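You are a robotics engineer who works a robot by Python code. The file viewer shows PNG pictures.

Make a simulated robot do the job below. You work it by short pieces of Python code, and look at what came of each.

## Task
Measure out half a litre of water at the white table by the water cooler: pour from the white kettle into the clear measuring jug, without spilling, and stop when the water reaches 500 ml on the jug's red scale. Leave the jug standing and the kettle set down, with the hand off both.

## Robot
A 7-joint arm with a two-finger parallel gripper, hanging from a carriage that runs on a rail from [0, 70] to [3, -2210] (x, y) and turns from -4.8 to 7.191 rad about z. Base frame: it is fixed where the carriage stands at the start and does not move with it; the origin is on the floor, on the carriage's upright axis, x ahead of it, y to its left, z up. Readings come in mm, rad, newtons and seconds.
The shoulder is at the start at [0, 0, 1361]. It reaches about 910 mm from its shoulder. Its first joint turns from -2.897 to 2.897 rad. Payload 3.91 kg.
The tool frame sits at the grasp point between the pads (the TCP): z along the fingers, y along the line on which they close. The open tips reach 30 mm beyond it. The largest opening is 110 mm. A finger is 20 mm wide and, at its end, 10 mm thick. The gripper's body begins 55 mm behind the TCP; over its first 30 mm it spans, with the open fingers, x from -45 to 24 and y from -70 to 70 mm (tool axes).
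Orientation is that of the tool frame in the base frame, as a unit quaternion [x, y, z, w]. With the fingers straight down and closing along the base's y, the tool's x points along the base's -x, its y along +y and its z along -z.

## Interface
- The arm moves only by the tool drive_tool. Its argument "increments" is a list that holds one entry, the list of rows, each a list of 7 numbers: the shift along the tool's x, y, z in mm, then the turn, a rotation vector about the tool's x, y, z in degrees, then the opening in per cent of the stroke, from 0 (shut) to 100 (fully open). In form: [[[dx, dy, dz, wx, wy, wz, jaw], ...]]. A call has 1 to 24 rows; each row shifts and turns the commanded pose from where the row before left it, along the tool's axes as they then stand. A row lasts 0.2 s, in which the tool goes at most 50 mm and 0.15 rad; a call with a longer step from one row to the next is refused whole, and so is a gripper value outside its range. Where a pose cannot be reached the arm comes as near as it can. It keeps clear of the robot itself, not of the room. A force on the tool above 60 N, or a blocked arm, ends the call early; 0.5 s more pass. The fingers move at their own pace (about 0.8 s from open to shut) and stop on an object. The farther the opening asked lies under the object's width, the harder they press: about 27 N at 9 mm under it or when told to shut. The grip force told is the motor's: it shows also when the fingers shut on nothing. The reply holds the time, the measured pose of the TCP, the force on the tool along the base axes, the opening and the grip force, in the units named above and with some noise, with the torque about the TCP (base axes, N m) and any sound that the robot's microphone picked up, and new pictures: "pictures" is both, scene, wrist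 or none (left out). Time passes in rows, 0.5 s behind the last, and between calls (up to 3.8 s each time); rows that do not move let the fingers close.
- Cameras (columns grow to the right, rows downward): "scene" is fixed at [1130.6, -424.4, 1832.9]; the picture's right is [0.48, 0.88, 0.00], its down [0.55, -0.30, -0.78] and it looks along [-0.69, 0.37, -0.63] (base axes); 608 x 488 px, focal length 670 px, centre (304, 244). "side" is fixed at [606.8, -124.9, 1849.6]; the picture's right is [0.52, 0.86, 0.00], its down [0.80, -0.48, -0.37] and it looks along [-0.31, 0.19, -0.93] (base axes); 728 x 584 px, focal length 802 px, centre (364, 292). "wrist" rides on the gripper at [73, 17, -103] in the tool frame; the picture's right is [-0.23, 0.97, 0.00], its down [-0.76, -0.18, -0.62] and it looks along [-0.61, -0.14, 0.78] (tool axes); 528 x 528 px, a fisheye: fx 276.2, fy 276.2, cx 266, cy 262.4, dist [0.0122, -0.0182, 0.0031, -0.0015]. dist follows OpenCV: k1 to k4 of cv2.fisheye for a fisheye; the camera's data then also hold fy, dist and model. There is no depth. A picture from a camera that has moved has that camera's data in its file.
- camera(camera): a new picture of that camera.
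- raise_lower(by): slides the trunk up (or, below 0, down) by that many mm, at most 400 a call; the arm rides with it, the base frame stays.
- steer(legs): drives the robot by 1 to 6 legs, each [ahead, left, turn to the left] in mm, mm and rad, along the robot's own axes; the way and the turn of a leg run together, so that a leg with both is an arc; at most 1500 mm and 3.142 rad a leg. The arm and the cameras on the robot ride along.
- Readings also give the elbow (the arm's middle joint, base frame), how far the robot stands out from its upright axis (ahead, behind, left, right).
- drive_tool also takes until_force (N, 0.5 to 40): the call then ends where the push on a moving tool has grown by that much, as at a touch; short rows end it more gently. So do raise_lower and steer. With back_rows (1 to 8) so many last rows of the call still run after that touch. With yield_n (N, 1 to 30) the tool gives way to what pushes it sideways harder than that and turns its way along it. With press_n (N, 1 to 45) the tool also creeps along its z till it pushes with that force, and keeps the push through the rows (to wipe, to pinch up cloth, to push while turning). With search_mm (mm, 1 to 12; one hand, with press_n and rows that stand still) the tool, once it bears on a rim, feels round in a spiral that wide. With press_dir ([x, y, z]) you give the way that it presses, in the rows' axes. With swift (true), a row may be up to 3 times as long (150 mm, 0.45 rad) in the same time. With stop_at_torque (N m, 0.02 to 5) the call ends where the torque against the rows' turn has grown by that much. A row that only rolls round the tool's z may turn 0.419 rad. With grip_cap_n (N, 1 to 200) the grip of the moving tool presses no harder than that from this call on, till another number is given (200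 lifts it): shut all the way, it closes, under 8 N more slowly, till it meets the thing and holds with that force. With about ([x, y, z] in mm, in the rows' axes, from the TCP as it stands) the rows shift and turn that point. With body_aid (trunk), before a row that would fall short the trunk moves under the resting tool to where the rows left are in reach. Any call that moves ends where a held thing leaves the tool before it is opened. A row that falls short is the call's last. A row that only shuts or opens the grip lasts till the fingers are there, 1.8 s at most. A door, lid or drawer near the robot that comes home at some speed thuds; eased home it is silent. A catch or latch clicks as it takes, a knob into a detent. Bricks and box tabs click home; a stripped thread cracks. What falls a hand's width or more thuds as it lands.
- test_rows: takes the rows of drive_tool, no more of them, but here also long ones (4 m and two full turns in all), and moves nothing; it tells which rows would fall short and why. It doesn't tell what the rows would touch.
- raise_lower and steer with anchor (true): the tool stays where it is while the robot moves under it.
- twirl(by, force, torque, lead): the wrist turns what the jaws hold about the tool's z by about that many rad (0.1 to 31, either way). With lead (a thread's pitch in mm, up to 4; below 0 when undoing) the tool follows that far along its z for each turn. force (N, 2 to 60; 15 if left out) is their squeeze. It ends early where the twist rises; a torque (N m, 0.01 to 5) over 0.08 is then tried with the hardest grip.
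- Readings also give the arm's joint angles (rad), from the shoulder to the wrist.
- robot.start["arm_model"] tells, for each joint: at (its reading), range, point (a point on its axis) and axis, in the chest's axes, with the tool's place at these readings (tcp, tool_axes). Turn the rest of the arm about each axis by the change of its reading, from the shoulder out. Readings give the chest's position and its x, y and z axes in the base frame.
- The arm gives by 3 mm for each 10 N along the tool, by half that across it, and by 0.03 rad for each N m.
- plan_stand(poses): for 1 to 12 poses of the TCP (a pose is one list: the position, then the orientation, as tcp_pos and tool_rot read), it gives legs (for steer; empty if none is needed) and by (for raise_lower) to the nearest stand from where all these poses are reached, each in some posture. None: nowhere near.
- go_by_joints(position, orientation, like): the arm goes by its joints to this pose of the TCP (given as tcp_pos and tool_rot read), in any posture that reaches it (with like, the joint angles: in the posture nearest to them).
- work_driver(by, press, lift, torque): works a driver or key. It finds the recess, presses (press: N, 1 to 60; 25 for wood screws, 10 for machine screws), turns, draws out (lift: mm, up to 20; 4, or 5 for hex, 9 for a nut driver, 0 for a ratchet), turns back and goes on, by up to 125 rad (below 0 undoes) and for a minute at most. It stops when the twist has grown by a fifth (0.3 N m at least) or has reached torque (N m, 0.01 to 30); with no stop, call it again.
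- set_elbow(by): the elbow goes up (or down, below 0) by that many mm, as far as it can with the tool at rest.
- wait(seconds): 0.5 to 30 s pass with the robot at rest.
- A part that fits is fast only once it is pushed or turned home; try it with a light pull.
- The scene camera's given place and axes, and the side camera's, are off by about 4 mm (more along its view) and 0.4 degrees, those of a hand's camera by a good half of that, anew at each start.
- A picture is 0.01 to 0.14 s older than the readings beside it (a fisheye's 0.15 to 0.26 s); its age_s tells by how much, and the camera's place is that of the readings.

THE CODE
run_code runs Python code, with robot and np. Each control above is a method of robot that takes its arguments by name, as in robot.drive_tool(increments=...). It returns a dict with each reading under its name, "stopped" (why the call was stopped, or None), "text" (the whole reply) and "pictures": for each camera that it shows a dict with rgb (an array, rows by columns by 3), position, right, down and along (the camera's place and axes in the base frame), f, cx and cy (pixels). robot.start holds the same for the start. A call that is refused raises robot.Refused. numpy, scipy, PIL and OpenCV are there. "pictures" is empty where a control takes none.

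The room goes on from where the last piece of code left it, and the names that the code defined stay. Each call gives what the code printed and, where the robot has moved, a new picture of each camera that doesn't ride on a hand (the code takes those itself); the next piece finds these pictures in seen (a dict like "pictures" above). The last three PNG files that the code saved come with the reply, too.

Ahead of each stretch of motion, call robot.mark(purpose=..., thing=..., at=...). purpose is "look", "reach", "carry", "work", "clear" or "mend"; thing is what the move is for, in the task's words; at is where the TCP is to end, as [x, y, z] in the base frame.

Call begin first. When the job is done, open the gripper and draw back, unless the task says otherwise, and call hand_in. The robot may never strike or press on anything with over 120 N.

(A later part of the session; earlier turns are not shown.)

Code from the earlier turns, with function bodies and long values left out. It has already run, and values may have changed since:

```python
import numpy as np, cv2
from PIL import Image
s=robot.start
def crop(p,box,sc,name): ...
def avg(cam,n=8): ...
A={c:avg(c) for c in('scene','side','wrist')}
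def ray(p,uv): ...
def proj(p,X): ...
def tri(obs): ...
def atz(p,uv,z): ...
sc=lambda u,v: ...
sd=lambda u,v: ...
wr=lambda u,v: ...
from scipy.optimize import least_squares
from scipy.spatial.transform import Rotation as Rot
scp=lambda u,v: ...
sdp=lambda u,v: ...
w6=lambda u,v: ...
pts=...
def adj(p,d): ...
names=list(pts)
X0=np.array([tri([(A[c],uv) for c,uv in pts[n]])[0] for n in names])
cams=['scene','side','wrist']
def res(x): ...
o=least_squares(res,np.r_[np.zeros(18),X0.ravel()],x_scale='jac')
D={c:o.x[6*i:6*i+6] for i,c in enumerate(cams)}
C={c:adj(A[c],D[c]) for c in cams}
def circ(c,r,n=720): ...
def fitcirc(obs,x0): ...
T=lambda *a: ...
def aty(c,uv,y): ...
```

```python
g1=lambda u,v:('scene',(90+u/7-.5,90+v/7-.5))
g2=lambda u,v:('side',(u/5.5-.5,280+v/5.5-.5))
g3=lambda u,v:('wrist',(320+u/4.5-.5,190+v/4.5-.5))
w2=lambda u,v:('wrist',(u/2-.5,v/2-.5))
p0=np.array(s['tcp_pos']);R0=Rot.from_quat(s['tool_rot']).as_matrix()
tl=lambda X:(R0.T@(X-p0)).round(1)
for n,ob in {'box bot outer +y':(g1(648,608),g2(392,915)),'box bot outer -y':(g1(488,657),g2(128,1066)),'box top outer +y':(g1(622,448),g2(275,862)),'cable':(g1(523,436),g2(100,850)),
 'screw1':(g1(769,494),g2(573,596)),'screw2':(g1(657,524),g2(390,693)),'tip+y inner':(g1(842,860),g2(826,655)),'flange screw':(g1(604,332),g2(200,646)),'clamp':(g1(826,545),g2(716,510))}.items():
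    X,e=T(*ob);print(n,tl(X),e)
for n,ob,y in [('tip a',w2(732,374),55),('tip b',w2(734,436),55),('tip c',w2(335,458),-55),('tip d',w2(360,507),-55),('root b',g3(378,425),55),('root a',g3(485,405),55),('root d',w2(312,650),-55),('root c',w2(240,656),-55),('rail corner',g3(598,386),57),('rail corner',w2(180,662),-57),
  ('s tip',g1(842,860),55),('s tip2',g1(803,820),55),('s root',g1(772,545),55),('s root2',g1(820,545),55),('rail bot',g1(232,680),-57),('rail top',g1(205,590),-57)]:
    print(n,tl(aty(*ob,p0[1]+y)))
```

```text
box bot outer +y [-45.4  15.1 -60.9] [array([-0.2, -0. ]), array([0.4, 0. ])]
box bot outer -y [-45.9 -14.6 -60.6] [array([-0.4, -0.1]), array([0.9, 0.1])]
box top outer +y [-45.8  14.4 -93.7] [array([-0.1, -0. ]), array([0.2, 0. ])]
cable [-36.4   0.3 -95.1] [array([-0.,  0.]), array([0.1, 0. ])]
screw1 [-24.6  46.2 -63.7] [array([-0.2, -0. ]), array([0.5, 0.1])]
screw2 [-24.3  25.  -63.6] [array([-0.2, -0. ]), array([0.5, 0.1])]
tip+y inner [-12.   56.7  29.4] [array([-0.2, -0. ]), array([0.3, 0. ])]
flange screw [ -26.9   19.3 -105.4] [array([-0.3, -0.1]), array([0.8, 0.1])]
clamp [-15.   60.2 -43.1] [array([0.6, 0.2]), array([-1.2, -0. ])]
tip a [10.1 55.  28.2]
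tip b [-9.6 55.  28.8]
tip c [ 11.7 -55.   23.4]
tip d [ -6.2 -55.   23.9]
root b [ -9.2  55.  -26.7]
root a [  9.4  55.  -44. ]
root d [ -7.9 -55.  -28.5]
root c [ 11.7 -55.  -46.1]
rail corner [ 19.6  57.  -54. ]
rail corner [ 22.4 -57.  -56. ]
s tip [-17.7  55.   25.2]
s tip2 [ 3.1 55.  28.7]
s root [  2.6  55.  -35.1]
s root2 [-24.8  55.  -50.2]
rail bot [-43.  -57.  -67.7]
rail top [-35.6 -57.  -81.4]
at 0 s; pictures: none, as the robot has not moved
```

```python
M=s['arm_model'];q0=np.array(M['at']);PT=np.array(M['point']);AX=np.array(M['axis']);RG=np.array(M['range'])
def fk(q,chest=np.array(s['chest position'])):
    R=np.eye(3);t=np.zeros(3);P=[]
    for i in range(7):
        P.append(R@PT[i]+t+chest)
        Ri=Rot.from_rotvec(AX[i]/np.linalg.norm(AX[i])*(q[i]-q0[i])).as_matrix()
        t=R@(PT[i]-Ri@PT[i])+t;R=R@Ri
    return R@np.array(M['tcp'])+t+chest,R@np.array(M['tool_axes']).T,np.array(P)
def ikstep(q,p,R):
    q=q.copy()
    for _ in range(15):
        a,B,_P=fk(q);e=np.r_[(p-a)/300,Rot.from_matrix(R@B.T).as_rotvec()]
        if np.linalg.norm(e)<1e-5:break
        J=np.zeros((6,7))
        for i in range(7):
            d=q.copy();d[i]+=1e-5;a2,B2,_P=fk(d);J[:,i]=np.r_[(a2-a)/300,Rot.from_matrix(B2@B.T).as_rotvec()]/1e-5
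        q+=J.T@np.linalg.solve(J@J.T+1e-4*np.eye(6),e)
    return q
Rz=lambda d:Rot.from_euler('z',d,degrees=True).as_matrix()
Ry=lambda d:Rot.from_euler('y',d,degrees=True).as_matrix()
def rows_from(p,R,poses):
    out=[]
    for (p2,R2,j) in poses:
        out.append([float(x) for x in np.r_[R.T@(p2-p),np.degrees(Rot.from_matrix(R.T@R2).as_rotvec()),j]]);p,R=p2,R2
    return out
JUG=np.array([417,-38.5,990.]);G=np.array([537,181.5,1009.]);LIP=np.array([376,183,1056.])
for flip in (0,179.9,-179.9):
    path=[]
    pre=G+[5,0,130]
    for u in np.linspace(0,1,9)[1:]: path.append((p0+(pre-p0)*u,Rz(flip*u)@R0,50))
    Rg=Rz(flip)@R0
    path+= [(G,Rg,50),(G+[0,0,50],Rg,0)]
    az=20
    for th,r,h in[(10,110,100),(30,50,60),(45,25,35),(60,20,25),(70,20,20),(80,20,20),(90,20,20)]:
        Rk=Rz(az)@Ry(-th);L=JUG+Rz(az)@[r,0,h]
        path.append((L+Rk@(G-LIP),Rk@Rg,0))
    q=q0.copy();print('flip',flip)
    for i,(p,R,j) in enumerate(path):
        q=ikstep(q,p,R)
        if i>=7:print(p.round(),q.round(2),fk(q)[2][3].round())
    print(robot.test_rows(increments=[rows_from(p0,R0,path)])['text'])
```

```text
flip 0
[ 542.  182. 1139.] [ 0.39  1.43 -1.46  1.46  1.42 -1.67  1.06] [ 341.  -99. 1316.]
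[ 537.  182. 1009.] [ 0.38  1.26 -1.6   1.39  1.27 -1.49  1.02] [ 328.  -92. 1252.]
[ 537.  182. 1059.] [ 0.39  1.32 -1.55  1.44  1.32 -1.56  1.05] [ 333.  -98. 1275.]
[ 678.   55. 1072.] [ 0.42  1.38 -1.5   0.99  1.33 -1.36  0.22] [ 334. -110. 1296.]
[ 618.   33. 1090.] [ 0.83  1.33 -1.59  1.65  1.07 -1.11  0.54] [ 260. -230. 1276.]
[ 579.   19. 1106.] [ 1.06  1.26 -1.65  1.94  0.79 -0.96  0.68] [ 198. -276. 1248.]
[ 550.    8. 1131.] [ 1.25  1.14 -1.7   2.12  0.5  -0.82  0.75] [ 136. -293. 1208.]
[5.300e+02 1.000e+00 1.145e+03] [ 1.39  1.03 -1.75  2.2   0.32 -0.7   0.75] [  89. -290. 1172.]
[ 506.   -8. 1160.] [ 1.56  0.92 -1.83  2.26  0.17 -0.55  0.73] [  40. -277. 1137.]
[ 480.  -17. 1171.] [ 1.75  0.81 -1.94  2.3   0.05 -0.35  0.7 ] [ -10. -251. 1106.]
every row is in reach
flip 179.9
[ 542.  182. 1139.] [ 0.39  1.44 -1.46  1.46  1.42 -1.66 -2.08] [ 341.  -99. 1317.]
[ 537.  182. 1009.] [ 0.38  1.27 -1.6   1.39  1.28 -1.49 -2.12] [ 328.  -92. 1253.]
[ 537.  182. 1059.] [ 0.39  1.33 -1.55  1.44  1.33 -1.56 -2.09] [ 333.  -98. 1277.]
[ 678.   55. 1072.] [ 0.42  1.38 -1.5   0.99  1.34 -1.35 -2.92] [ 334. -110. 1297.]
[ 618.   33. 1090.] [ 0.83  1.34 -1.59  1.65  1.08 -1.11 -2.6 ] [ 261. -230. 1278.]
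[ 579.   19. 1106.] [ 1.06  1.26 -1.65  1.94  0.79 -0.95 -2.46] [ 199. -276. 1250.]
[ 550.    8. 1131.] [ 1.25  1.14 -1.7   2.12  0.5  -0.81 -2.39] [ 136. -294. 1209.]
[5.300e+02 1.000e+00 1.145e+03] [ 1.39  1.03 -1.75  2.2   0.32 -0.7  -2.39] [  90. -291. 1173.]
[ 506.   -8. 1160.] [ 1.56  0.92 -1.83  2.26  0.17 -0.55 -2.41] [  40. -278. 1139.]
[ 480.  -17. 1171.] [ 1.75  0.81 -1.94  2.3   0.04 -0.35 -2.43] [ -10. -252. 1107.]
every row is in reach
flip -179.9
[ 542.  182. 1139.] [ 0.39  1.46 -1.49  1.46  1.45 -1.64  4.2 ] [ 341. -100. 1325.]
[ 537.  182. 1009.] [ 0.38  1.29 -1.63  1.39  1.3  -1.46  4.17] [ 330.  -93. 1260.]
[ 537.  182. 1059.] [ 0.39  1.35 -1.58  1.44  1.36 -1.53  4.19] [ 335.  -99. 1284.]
[ 678.   55. 1072.] [ 0.42  1.4  -1.53  0.99  1.36 -1.34  3.36] [ 335. -111. 1301.]
[ 618.   33. 1090.] [ 0.83  1.37 -1.62  1.65  1.1  -1.08  3.69] [ 262. -231. 1287.]
[ 579.   19. 1106.] [ 1.05  1.3  -1.68  1.94  0.79 -0.93  3.86] [ 201. -278. 1261.]
[ 550.    8. 1131.] [ 1.24  1.18 -1.72  2.12  0.49 -0.8   3.94] [ 139. -298. 1220.]
[5.300e+02 1.000e+00 1.145e+03] [ 1.39  1.06 -1.77  2.2   0.3  -0.69  3.94] [  92. -296. 1182.]
[ 506.   -8. 1160.] [ 1.55  0.95 -1.83  2.26  0.14 -0.54  3.92] [  42. -282. 1145.]
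[ 480.  -17. 1171.] [ 1.74  0.83 -1.94  2.3  -0.   -0.35  3.9 ] [  -9. -256. 1111.]
would fall short: row 6, 7, 8, 9, 10, 11, 12, 13, 14, 15, 16, 17 (row 6: the arm would meet the robot's body; short by 38.0 mm and 0.244 rad; another posture of the arm reaches the last pose; with body_aid the robot looks for a place from which the rows are in reach)
at 0 s; pictures: scene, side
```

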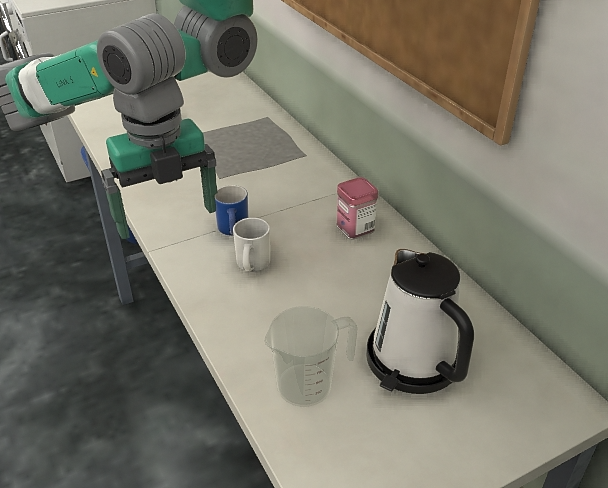

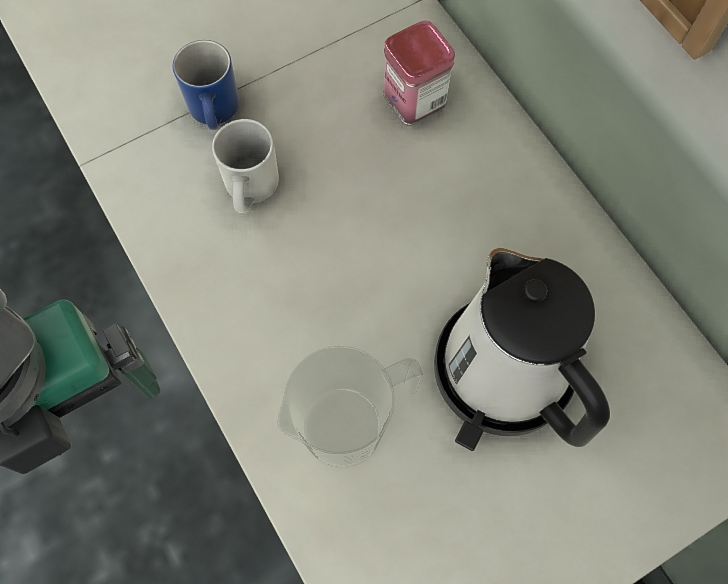

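```python
cmd={'p':p0.copy(),'R':R0.copy()}
LOG=[]
def show(r):
    print('t',r['time_s'],'p',r['tcp_pos'],'rot',r['tool_rot'],'F',r['wrist_force'],'T',r['torque'],'w',r['width'],r['finger_force'],'stop',r['stopped'])
def go(poses,quiet=False,**kw):
    rows=rows_from(cmd['p'],cmd['R'],poses)
    r=robot.drive_tool(increments=[rows],**kw)
    cmd['p'],cmd['R']=np.array(poses[-1][0],float),poses[-1][1].copy()
    LOG.append(r)
    if not quiet: show(r)
    return r
def trap(n,a):
    v=np.minimum(np.minimum(np.arange(1,n+1),np.arange(n,0,-1)),a).astype(float);return np.cumsum(v)/v.sum()
def ss(u):
    u=np.clip(u,0,1);return u*u*(3-2*u)
Rg=Rz(179)@R0
pre=np.array([545,181,1095.])
B=[p0,p0+[50,170,-40],pre+[0,0,130],pre]
bez=lambda B,u:(1-u)**3*B[0]+3*u*(1-u)**2*B[1]+3*u*u*(1-u)*B[2]+u**3*B[3]
poses=[(bez(B,u),Rz(179*v)@R0,100-50*u) for u,v in zip(trap(24,6),trap(24,4))]
rw=np.array(rows_from(p0,R0,poses));print(np.linalg.norm(rw[:,:3],axis=1).max(),np.radians(np.linalg.norm(rw[:,3:6],axis=1).max()))
t=robot.test_rows(increments=[rw.tolist()])['text'];print(t)
if 'every row' in t:
    robot.mark(purpose='reach',thing='white kettle',at=[537,181,1009])
    r=go(poses);print(r['text'])
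    W1=avg('wrist',4);crop(W1,(0,0,528,528),2.2,'a.png')
```

```text
32.60852865669951 0.14876854100332668
every row is in reach
t 5.2 p [546.0, 181.3, 1094.8] rot [1.0, -0.01, -0.002, -0.001] F [-0.4, -0.5, 0.0] T [0.02, -0.01, 0.01] w 54.8 0.1 stop None
time_s: 5.2
tcp_pos: [546.0, 181.3, 1094.8]
tool_rot: [1.0, -0.01, -0.002, -0.001]
wrist_force: [-0.4, -0.5, 0.0]
torque: [0.02, -0.01, 0.01]
width: 54.8
finger_force: 0.1
joint angles: [0.386, 1.501, -1.648, 1.431, 1.513, -1.485, -2.072]
elbow: [344.3, -100.2, 1330.8]
joints allow a turn about the tool's z of: [5.061, -0.873]
trunk travel left (down, up): [-283.0, 297.0]
robot x, y, heading: [-1.2, 0.9, 0.0]
stands out: [645.0, 94.0, 237.0, 169.0]
chest position: [0.3, 0.1, 1358.8]
chest axes: [[1.0, 0.0, 0.0], [0.0, 1.0, -0.0001], [0.0, 0.0001, 1.0]]
at 5 s; pictures: scene, side, a.png
```

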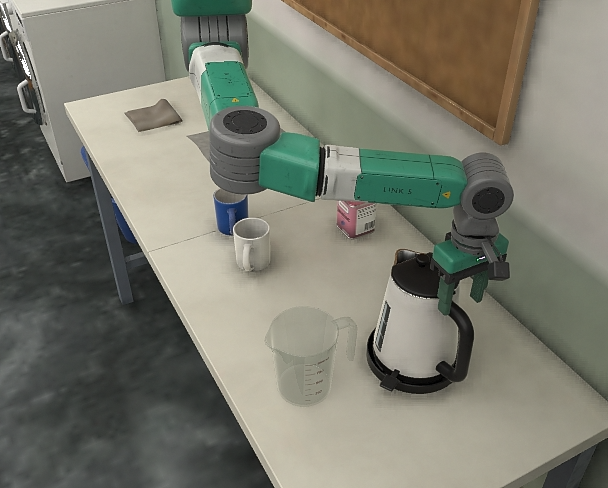

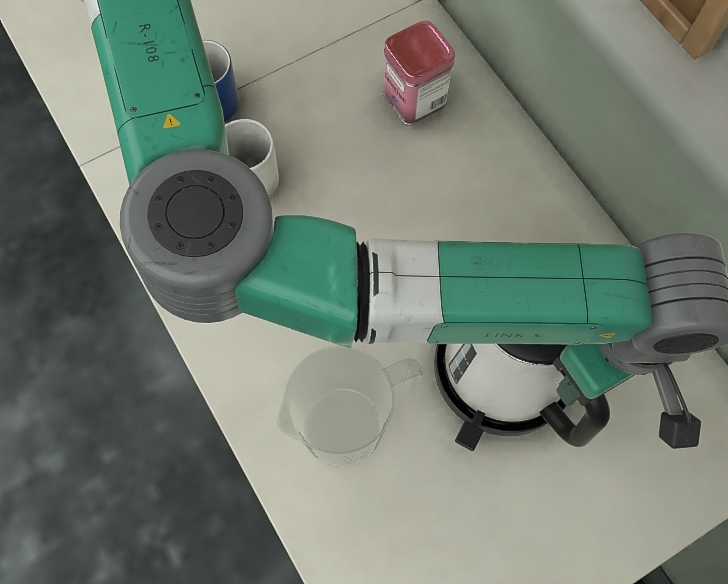

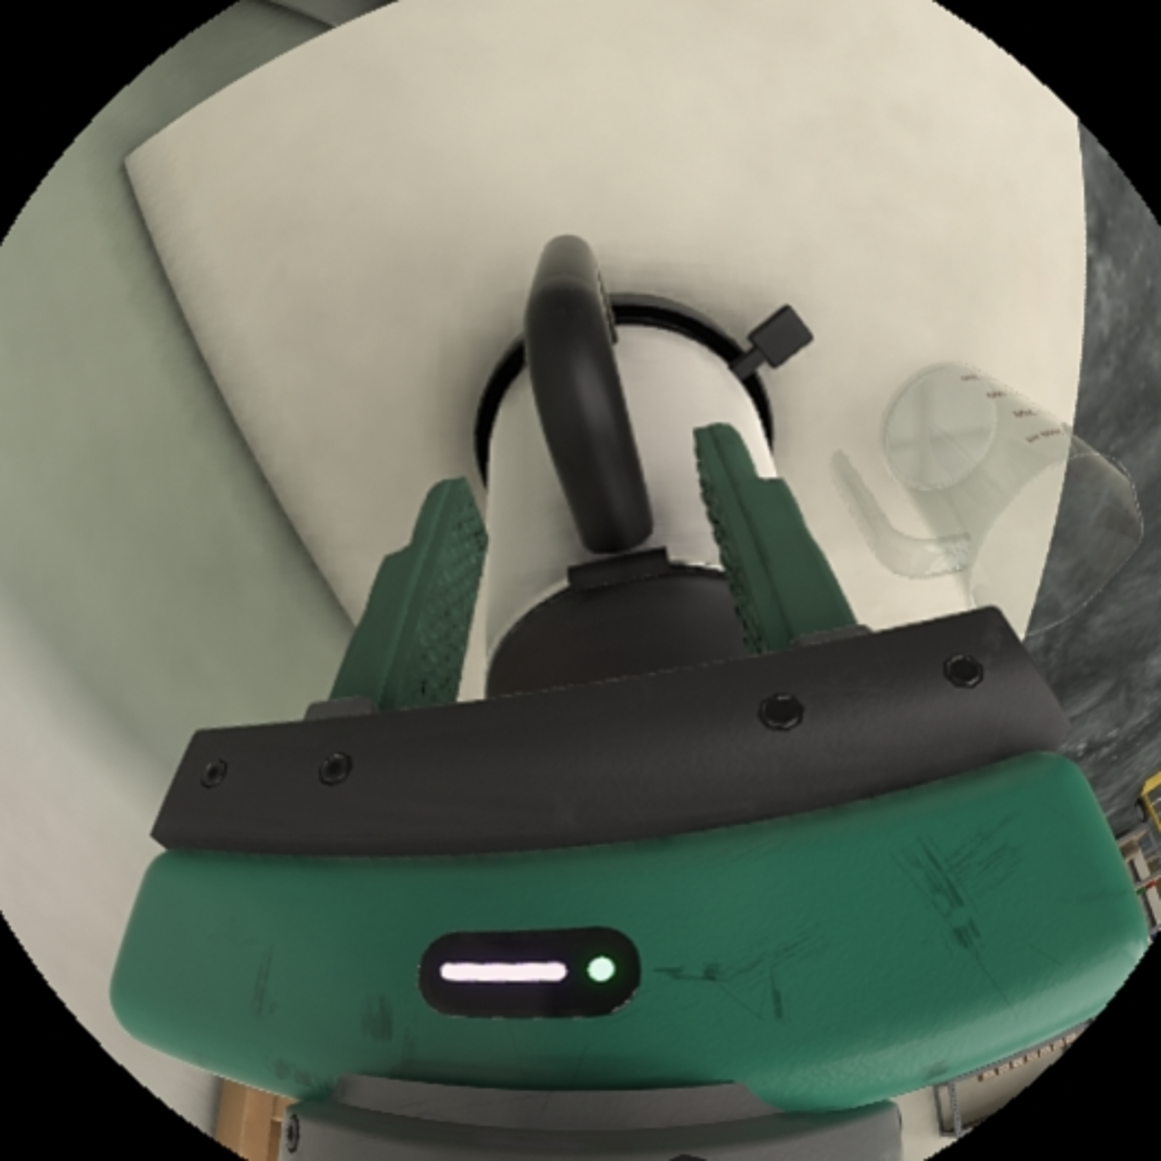

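```python
crop(W1,(200,95,380,295),6,'a.png')
crop(W1,(370,150,528,300),7,'b.png')
im=Image.new('RGB',(1500,750))
for i,(c,box) in enumerate([('scene',(430,275,480,325)),('side',(545,335,595,385))]):
    a=np.clip((A[c]['rgb']/255)**.6*255,0,255).astype(np.uint8)
    im.paste(Image.fromarray(a).crop(box).resize((750,750),Image.BICUBIC),(750*i,0))
im.save('c.png')
print({k:v for k,v in W1.items() if k!='rgb'})
```

```text
{'position': array([ 617.2,  161.5, 1196.6]), 'right': array([-0.2458, -0.9693, -0.0015]), 'down': array([-0.7563,  0.1908,  0.6257]), 'along': array([-0.6063,  0.1549, -0.78  ]), 'f': 276.2, 'cx': 266.0, 'cy': 262.4, 'fy': 276.2, 'dist': array([ 0.0122, -0.0182,  0.0031, -0.0015]), 'model': 'fisheye', 'age_s': 0.193}
at 5 s; pictures: a.png, b.png, c.png
```

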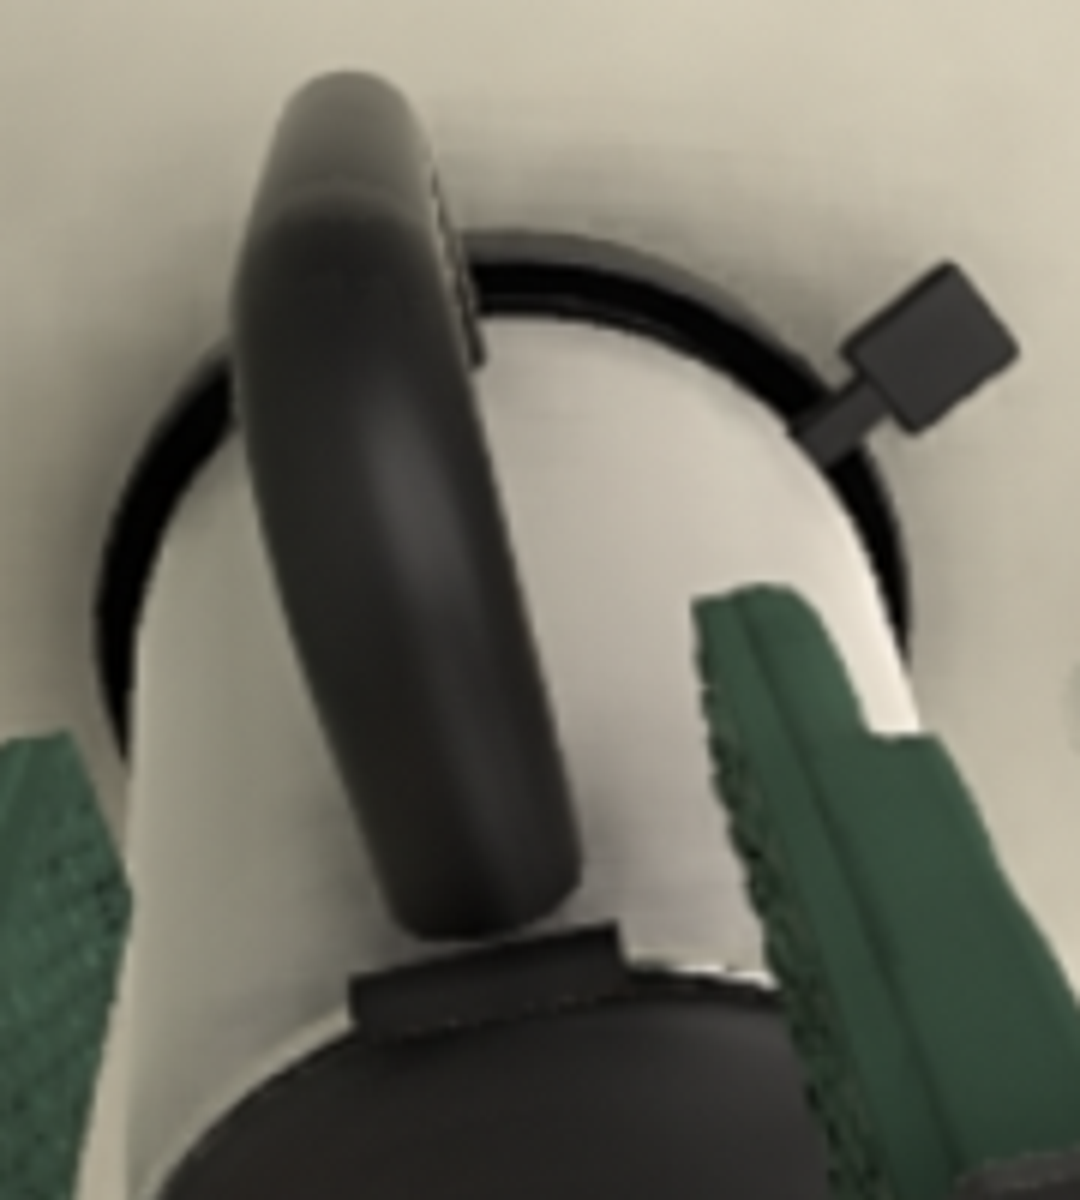

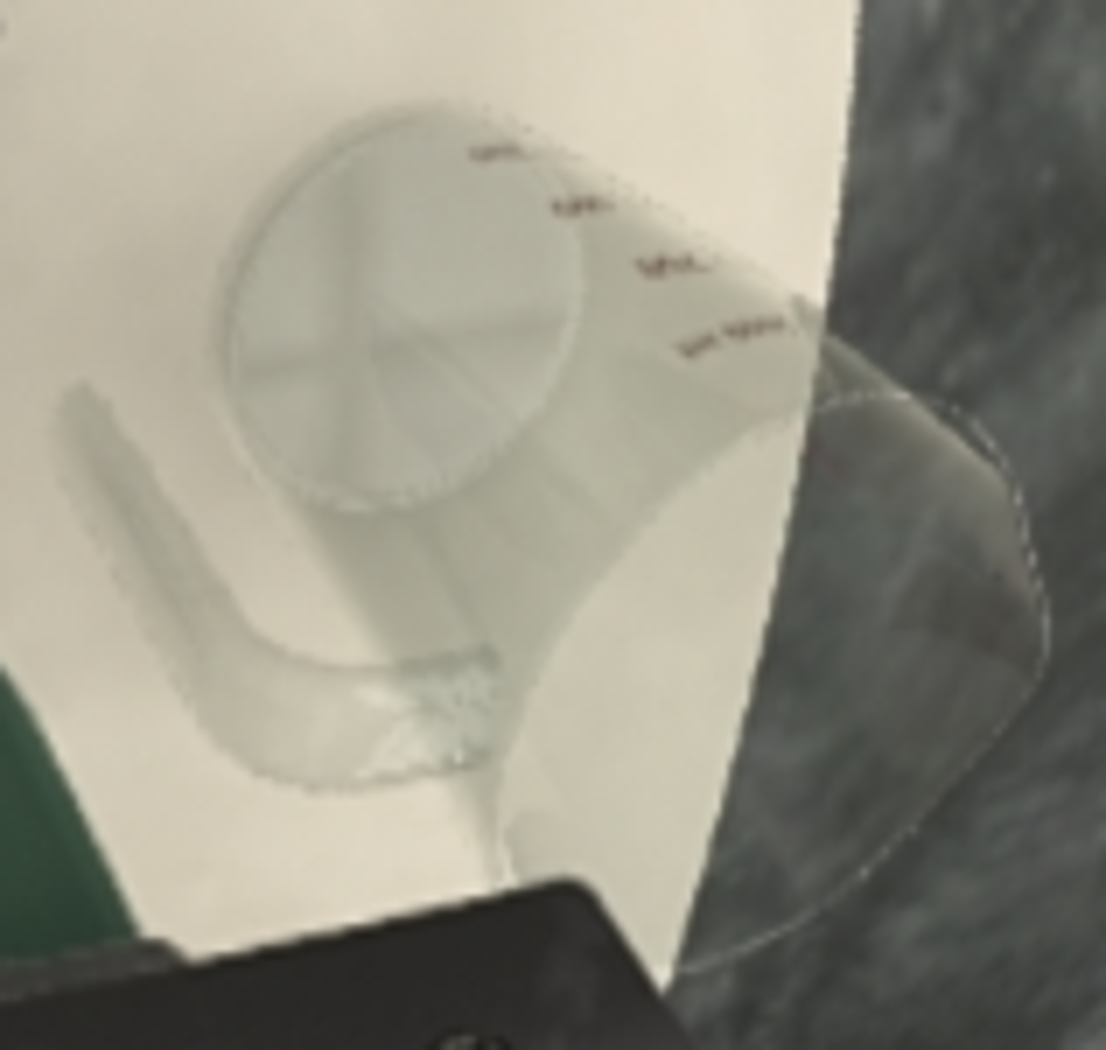

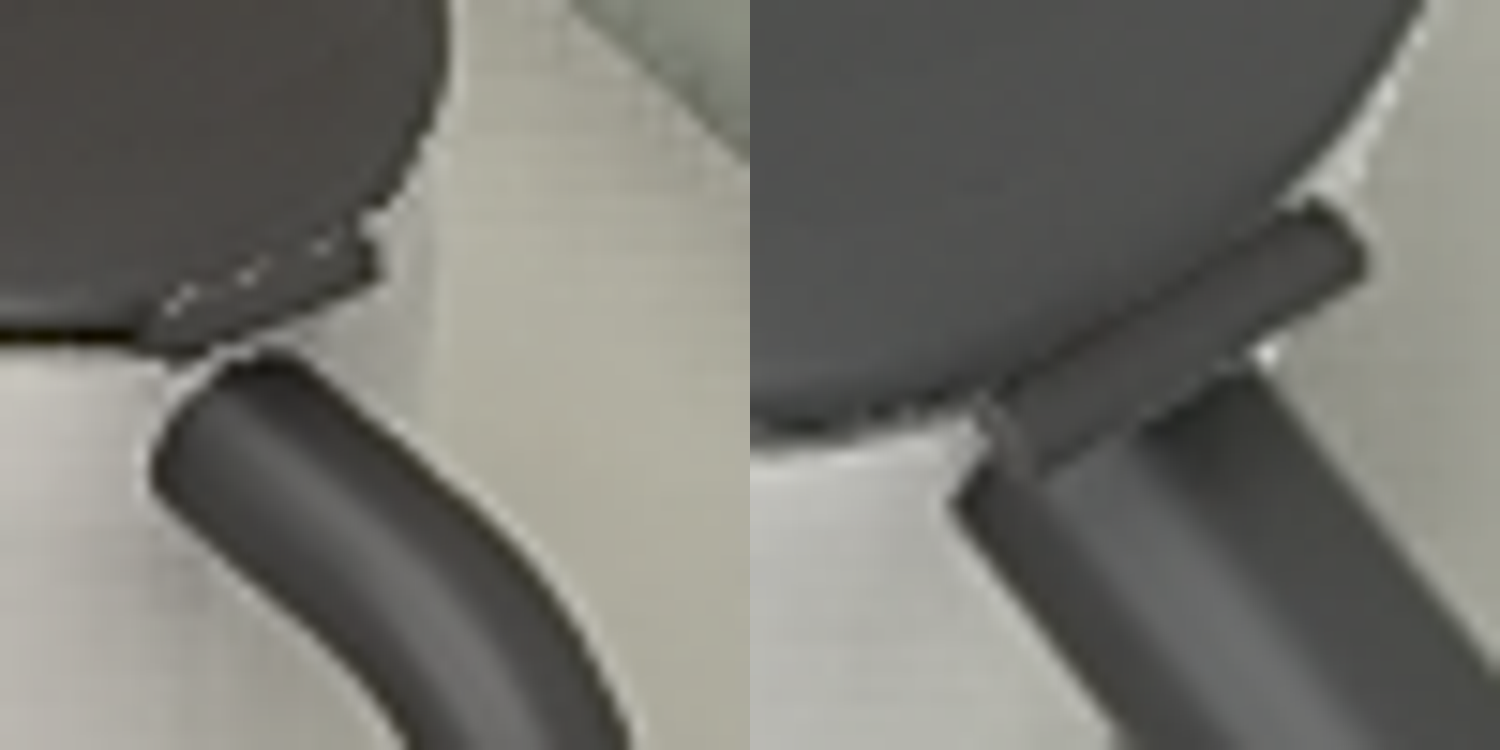

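```python
A['w1']=W1
wa=lambda u,v:('w1',(200+u/6-.5,95+v/6-.5))
wb=lambda u,v:('w1',(370+u/7-.5,150+v/7-.5))
wf=lambda u,v:('w1',(u/2.2-.5,v/2.2-.5))
h1=lambda u,v:('scene',(430+u/15-.5,275+v/15-.5))
h2=lambda u,v:('side',(545+(u-750)/15-.5,335+v/15-.5))
pts2={k:list(v) for k,v in pts.items()}
pts2['sw1'].append(wa(1021,352));pts2['sw2'].append(wa(950,260))
pts2['jughend'].append(wb(75,385));pts2['jugtip'].append(wb(1045,665))
pts2['hingeR']=[h1(362,250),h2(1338,232),wa(357,1008)]
pts2['hingeL']=[h1(158,335),h2(1010,440),wa(621,953)]
pts2['l500']=[scp(346,764),wb(582,206),w6(295,504)]
pts2['l250']=[scp(342,814),wb(497,152),w6(263,479)]
pts2['l750']=[scp(350,712),wb(668,266),w6(332,530)]
pts2['tcb']=[wf(124,159),w6(1060,968)]
pts2['scr1']=[g1(769,494),g2(573,596)]
pts2['ftip']=[g1(842,860),g2(826,655),w2(734,436)]
names=list(pts2)
Rt1=Rot.from_quat(LOG[0]['tool_rot']).as_matrix();pt1=np.array(LOG[0]['tcp_pos'])
def mk(x):
    Cc={c:adj(A[c],x[6*i:6*i+6]) for i,c in enumerate(cams[:2])}
    Cc['wrist']=adj(A['wrist'],np.r_[R0@x[12:15],R0@x[15:18]]);Cc['w1']=adj(A['w1'],np.r_[Rt1@x[12:15],Rt1@x[15:18]]);return Cc
def res(x):
    Cc=mk(x);X=x[18:].reshape(-1,3);r=[]
    for n,Xi in zip(names,X):
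        for c,uv in pts2[n]: r+=list((proj(Cc[c],Xi)[0]-uv)/0.6)
    for i,k in enumerate([1,1,.55]):
        r+=list(x[6*i:6*i+3]/(3*k))+list(x[6*i+3:6*i+6]/(np.radians(.3)*k))
    for Xt,ob in [([10,27.4,29.5],wa(691,600)),([10,-27.4,29.5],wa(68,733)),([-10,-27.4,29.5],wa(132,890))]:
        r+=list((proj(Cc['w1'],pt1+Rt1@Xt)[0]-ob[1])/2.0)
    return np.array(r)
X0=np.array([tri([(A[c],uv) for c,uv in pts2[n]])[0] for n in names])
o=least_squares(res,np.r_[np.zeros(18),X0.ravel()],x_scale='jac',loss='soft_l1');XB=o.x
print(o.cost,o.fun[-6:].round(1))
for i in range(3):print(o.x[6*i:6*i+3].round(1),np.degrees(o.x[6*i+3:6*i+6]).round(2))
for n,X in zip(names,o.x[18:].reshape(-1,3)): print(n,X.round(1))
C=mk(o.x)
print('jug rim',fitcirc([scp(270,381),scp(180,402),scp(360,405),scp(442,500),scp(400,589),scp(270,634),scp(200,627),scp(340,620),
 sdp(280,406),sdp(180,437),sdp(400,452),sdp(470,590),sdp(415,731),sdp(290,783),sdp(220,773),w6(370,163),w6(480,206),w6(380,582),w6(470,552),wb(890,396),wb(700,470),wb(550,650),wb(720,960),wb(865,873)],[420,-30,990,60]))
print('lid',fitcirc([scp(708,215),scp(750,288),scp(850,333),scp(920,338),scp(1051,235),scp(1010,160),scp(950,124),sdp(778,270),sdp(810,380),sdp(900,452),sdp(990,468),sdp(1172,285),sdp(1140,187),sdp(1070,123),w6(981,590),w6(1000,680),w6(1090,745),w6(1000,460),wa(700,976),wa(300,1062),wa(200,1148)],[450,183,1058,62]))
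print('kettle bot',fitcirc([scp(850,741),scp(930,729),scp(770,729),scp(670,671),scp(620,590),sdp(648,440),sdp(670,545),sdp(730,618),sdp(880,672),sdp(960,660),w6(610,420),w6(640,285),w6(730,210),w6(690,585),wa(520,316),wa(650,338),wa(760,402),wa(200,468)],[450,183,870,80]))
print('base bot',fitcirc([scp(850,818),scp(950,798),scp(760,807),scp(620,723),scp(586,640),sdp(610,470),sdp(640,585),sdp(880,720),sdp(970,704),sdp(800,710),w6(541,390),w6(565,280),w6(640,195),wa(520,229),wa(640,248),wa(740,304)],[450,183,840,90]))
for z in(1037,1040,1043):
    print(z,[atz(C['w1'],wa(*uv)[1],z).round(1) for uv in[(390,912),(582,870),(330,760),(548,705)]])
print([atz(C['w1'],wa(*uv)[1],1025).round(1) for uv in[(231,310),(448,270)]],[atz(C['w1'],wa(*uv)[1],925).round(1) for uv in[(277,125),(412,105)]])
```

```text
17.60807206847084 [-1.6 -0.2  0.4 -0.8  0.7  0.7]
[-2.5 -1.6 -2.2] [0.09 0.03 0.04]
[ 1.8 -0.3 -0.1] [-0.09 -0.37  0.34]
[ 1.8 -0.7  0.2] [-0.09 -0.01 -0.03]
knob [ 441.3  180.4 1084.8]
tip [ 375.1  179.5 1059.4]
sw1 [507.9  63.8 885.5]
sw2 [528.9  76.2 885.6]
wTR [ 452.5  112.6 1007.5]
wTL [ 431.4  117.6 1006.3]
wBR [453.1 100.1 899.6]
wBL [426.9 105.9 895.5]
lidL [ 412.8  139.3 1061.5]
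lidR [ 412.1  219.3 1062.7]
jugtip [ 410.2 -112.1  994. ]
jughend [433.3  52.1 881.7]
tc [ -99.4 -174.5  846.3]
hingeR [ 516.6  192.5 1063.4]
hingeL [ 516.9  164.8 1063.2]
l500 [471.  -40.5 912.9]
l250 [469.  -40.2 882.6]
l750 [472.7 -39.9 941.9]
tcb [748.6 430.2 847.4]
scr1 [ 428.  -196.2 1385.6]
ftip [ 415.3 -185.7 1292. ]
jug rim (array([415.8, -41.5, 992.4,  59.5]), array([ 1.2, -0.7, -0.9,  0.9,  0.1, -0.1,  1.1, -1. ,  0.4, -1.1, -0.2,
        1.1,  2.1,  0.5, -0.5,  0.7, -0.2, -0.9, -1.5, -0.3,  0. , -1. ,
        0.1,  0.2]))
lid (array([ 454.8,  178.9, 1061.8,   59.8]), array([-1. ,  0.7,  1.4,  1.6, -0.1,  0.6,  1.4, -1.6,  0.5,  0.7, -0.1,
       -0.5,  0.2, -0. , -1.1, -0.9, -0.2,  0.9,  0.1, -0.8, -1.7]))
kettle bot (array([455.5, 178.6, 880.1,  79.7]), array([ 0.4,  0.3,  0.2, -1.3, -1.3, -0. ,  1.3,  1.2,  0.3,  0.6,  0.1,
        0.2,  0.3,  0.9, -1. , -0.8, -1.1, -0.2]))
base bot (array([456. , 177.5, 848.9,  89.6]), array([-0.5, -0.1, -0.3,  0.6, -1.2,  0.5,  0.6,  0.2,  1.9,  0.1,  1. ,
        0.2, -0.5, -0.6, -0.3, -1.5]))
1037 [array([ 509.3,  191. , 1037. ]), array([ 509.7,  167.8, 1037. ]), array([ 531. ,  192.3, 1037. ]), array([ 531.9,  167.4, 1037. ])]
1040 [array([ 511.3,  190.4, 1040. ]), array([ 511.7,  167.7, 1040. ]), array([ 532.7,  191.7, 1040. ]), array([ 533.6,  167.3, 1040. ])]
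1043 [array([ 513.4,  189.9, 1043. ]), array([ 513.8,  167.6, 1043. ]), array([ 534.3,  191.1, 1043. ]), array([ 535.2,  167.2, 1043. ])]
[array([ 580.,  190., 1025.]), array([ 578.5,  167.1, 1025. ])] [array([585.6, 190.4, 925. ]), array([583.4, 169. , 925. ])]
at 5 s; pictures: none, as the robot has not moved
```

```python
Rg0=Rg.copy();Rg=Rz(180.2)@R0
a=cmd['p'].copy();b=np.array([534,178.8,1021.])
poses=[(np.r_[a[:2]+(b-a)[:2]*ss(u*1.2),a[2]+(b-a)[2]*u],Rz(179+1.2*u)@R0,50-14*u) for u in trap(7,3)]
robot.mark(purpose='reach',thing='white kettle',at=[534,179,1011])
r=go(poses)
r=go([(b+[0,0,-1.5*i],Rg,36) for i in range(1,11)],until_force=2.5,pictures='wrist');print(r['text'])
W2=avg('wrist',3);crop(W2,(0,0,528,528),2.2,'a.png');crop(avg('scene',3),(350,210,520,410),5,'b.png')
```

```text
t 7.1 p [535.8, 180.1, 1022.5] rot [1.0, 0.0, -0.002, -0.001] F [-0.5, -0.2, 0.4] T [0.02, 0.02, 0.02] w 40.1 0.1 stop None
t 9.4 p [533.2, 178.9, 1012.9] rot [1.0, 0.0, -0.002, 0.0] F [0.1, 0.5, 0.8] T [0.02, 0.03, -0.03] w 40.1 0.1 stop stopped in row 9: the force on the tool changed by as much as was asked; the commanded pose now lies on the row's line, as far along as the tool got
time_s: 9.4
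tcp_pos: [533.2, 178.9, 1012.9]
tool_rot: [1.0, 0.0, -0.002, 0.0]
wrist_force: [0.1, 0.5, 0.8]
torque: [0.02, 0.03, -0.03]
width: 40.1
finger_force: 0.1
joint angles: [0.386, 1.386, -1.738, 1.412, 1.415, -1.381, -2.086]
elbow: [337.8, -97.2, 1288.8]
joints allow a turn about the tool's z of: [5.236, -0.873]
trunk travel left (down, up): [-283.0, 297.0]
robot x, y, heading: [-1.2, 0.9, 0.0]
stands out: [635.0, 94.0, 234.0, 169.0]
chest position: [-0.0, 2.1, 1360.6]
chest axes: [[1.0, 0.0, 0.0001], [0.0, 1.0, 0.0], [-0.0001, 0.0, 1.0]]
stopped in row 9: the force on the tool changed by as much as was asked; the commanded pose now lies on the row's line, as far along as the tool got
at 9 s; pictures: scene, side, a.png, b.png
```

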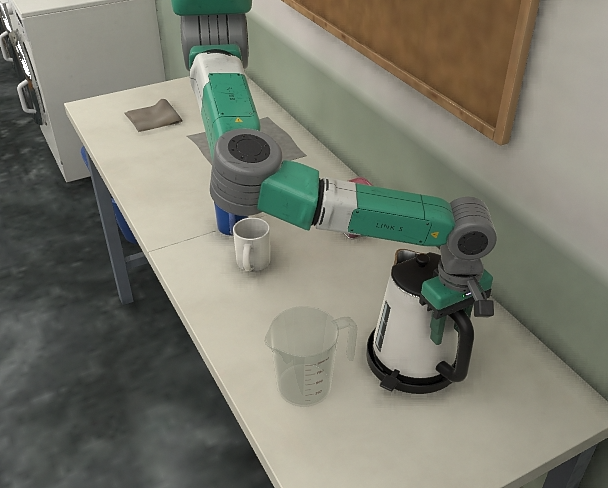

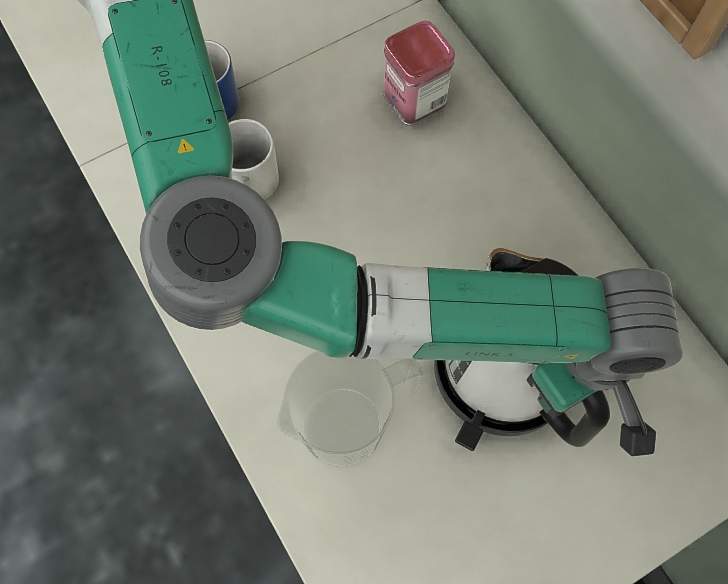

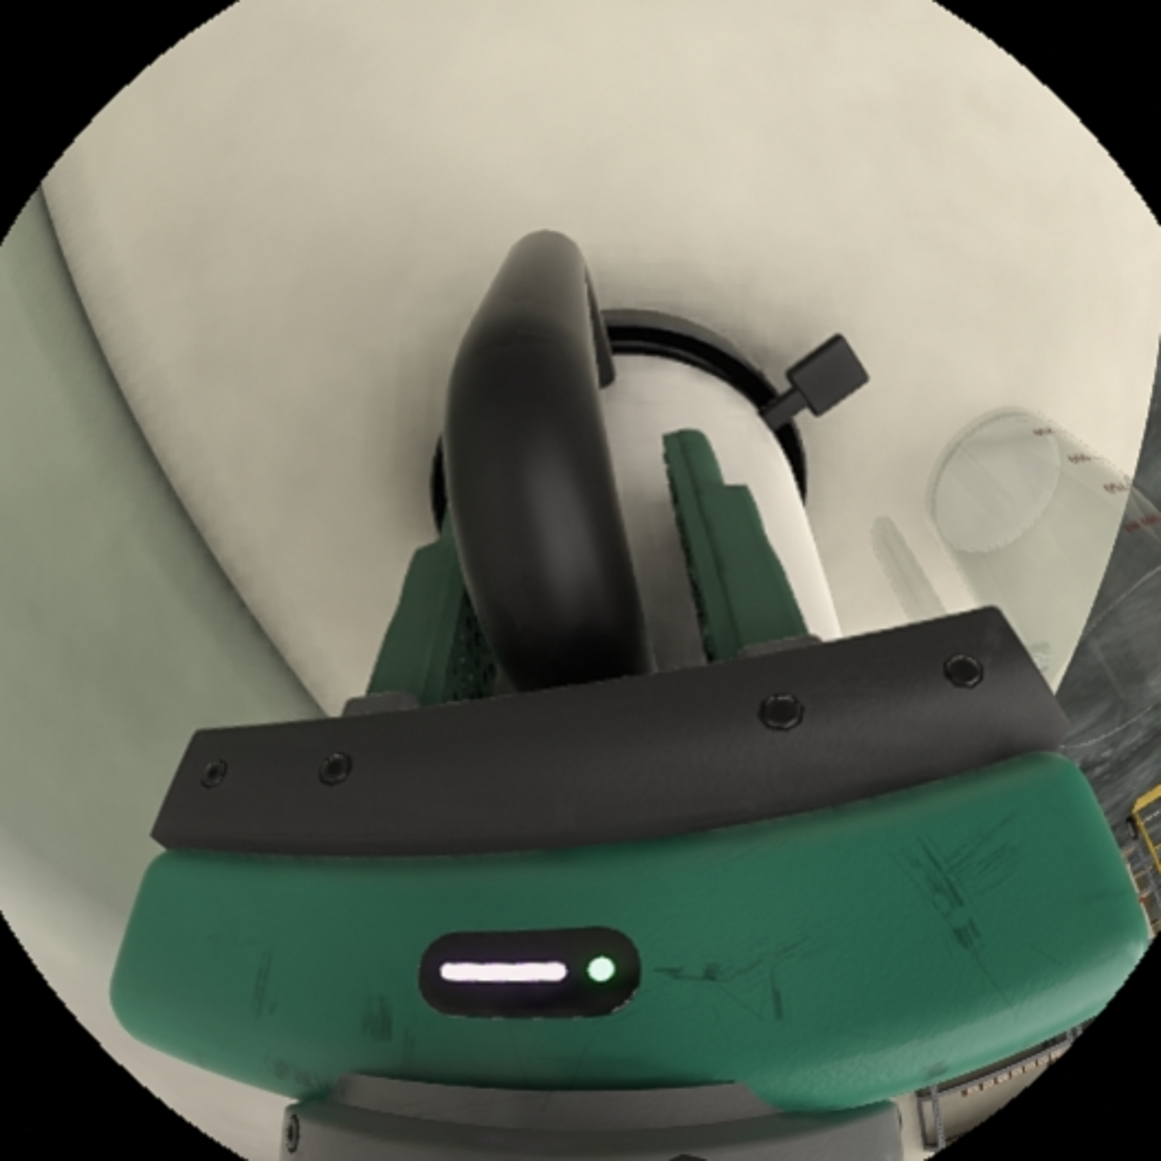

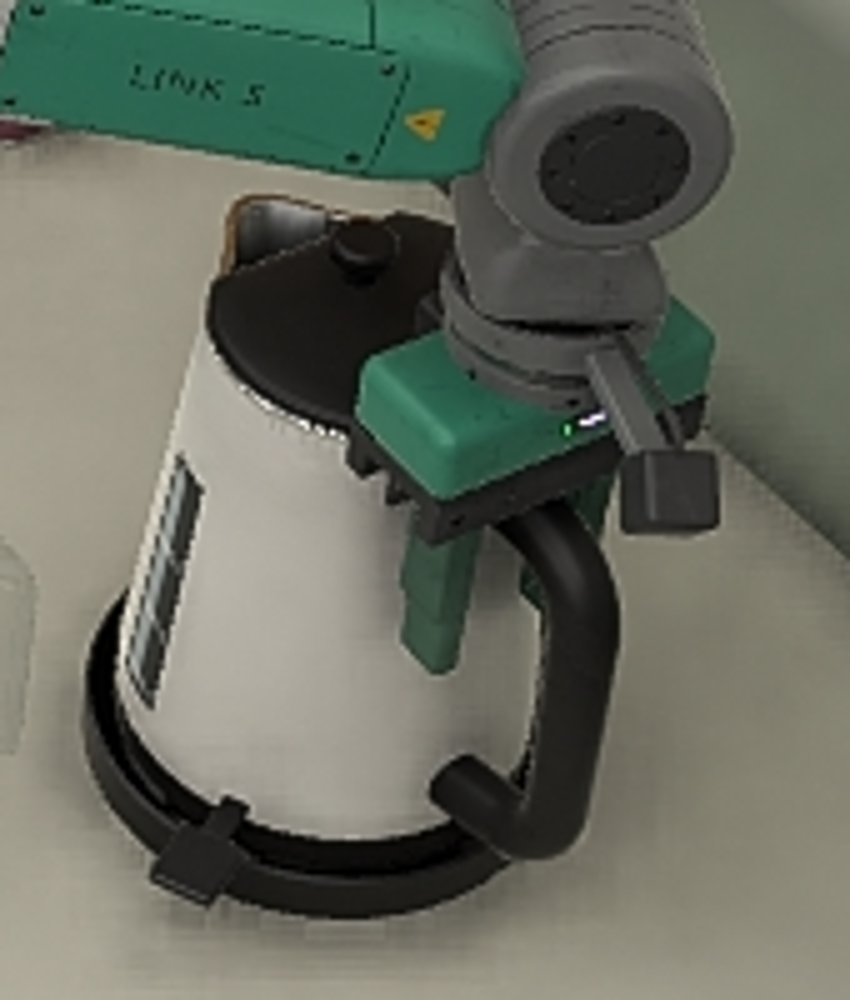

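```python
cmd['p']=np.array([534,178.8,1012.9]);GP=cmd['p'].copy()
r=go([(GP,Rg,0),(GP,Rg,0)]);rg=r
W3=avg('wrist',3)
if 17<r['width']<27:
    robot.mark(purpose='carry',thing='white kettle',at=[570,15,1110])
    r=go([(GP+[0,0,16*u],Rg,0) for u in trap(6,2)]+[(GP+[0,0,16],Rg,0)]*3);print(r['text'])
W4=avg('wrist',3)
im=Image.new('RGB',(1500,900))
for i,w_ in enumerate((W3,W4)): im.paste(Image.fromarray(w_['rgb'].astype(np.uint8)).crop((160,60,410,360)).resize((750,900),Image.BICUBIC),(750*i,0))
im.save('a.png');crop(avg('scene',3),(350,210,520,410),5,'b.png')
```

```text
t 10.1 p [532.9, 178.5, 1013.0] rot [1.0, 0.0, -0.003, 0.0] F [0.6, 0.8, -0.1] T [0.02, 0.03, -0.03] w 23.8 26.8 stop None
t 12.0 p [533.7, 178.4, 1024.0] rot [1.0, 0.0, 0.001, 0.0] F [-1.4, -0.8, -11.7] T [0.01, -0.22, 0.02] w 23.8 26.6 stop None
time_s: 12.0
tcp_pos: [533.7, 178.4, 1024.0]
tool_rot: [1.0, 0.0, 0.001, 0.0]
wrist_force: [-1.4, -0.8, -11.7]
mean force: [-0.9, -0.33, -11.03]
torque: [0.01, -0.22, 0.02]
width: 23.8
finger_force: 26.6
joint angles: [0.391, 1.4, -1.724, 1.433, 1.417, -1.396, -2.073]
elbow: [337.8, -98.0, 1297.0]
joints allow a turn about the tool's z of: [5.411, -0.873]
trunk travel left (down, up): [-283.0, 297.0]
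robot x, y, heading: [-1.2, 0.9, 0.0]
stands out: [633.0, 94.0, 235.0, 171.0]
chest position: [-0.6, 0.4, 1358.9]
chest axes: [[1.0, 0.0, -0.0007], [0.0, 1.0, -0.0002], [0.0007, 0.0002, 1.0]]
at 12 s; pictures: scene, side, a.png, b.png
```

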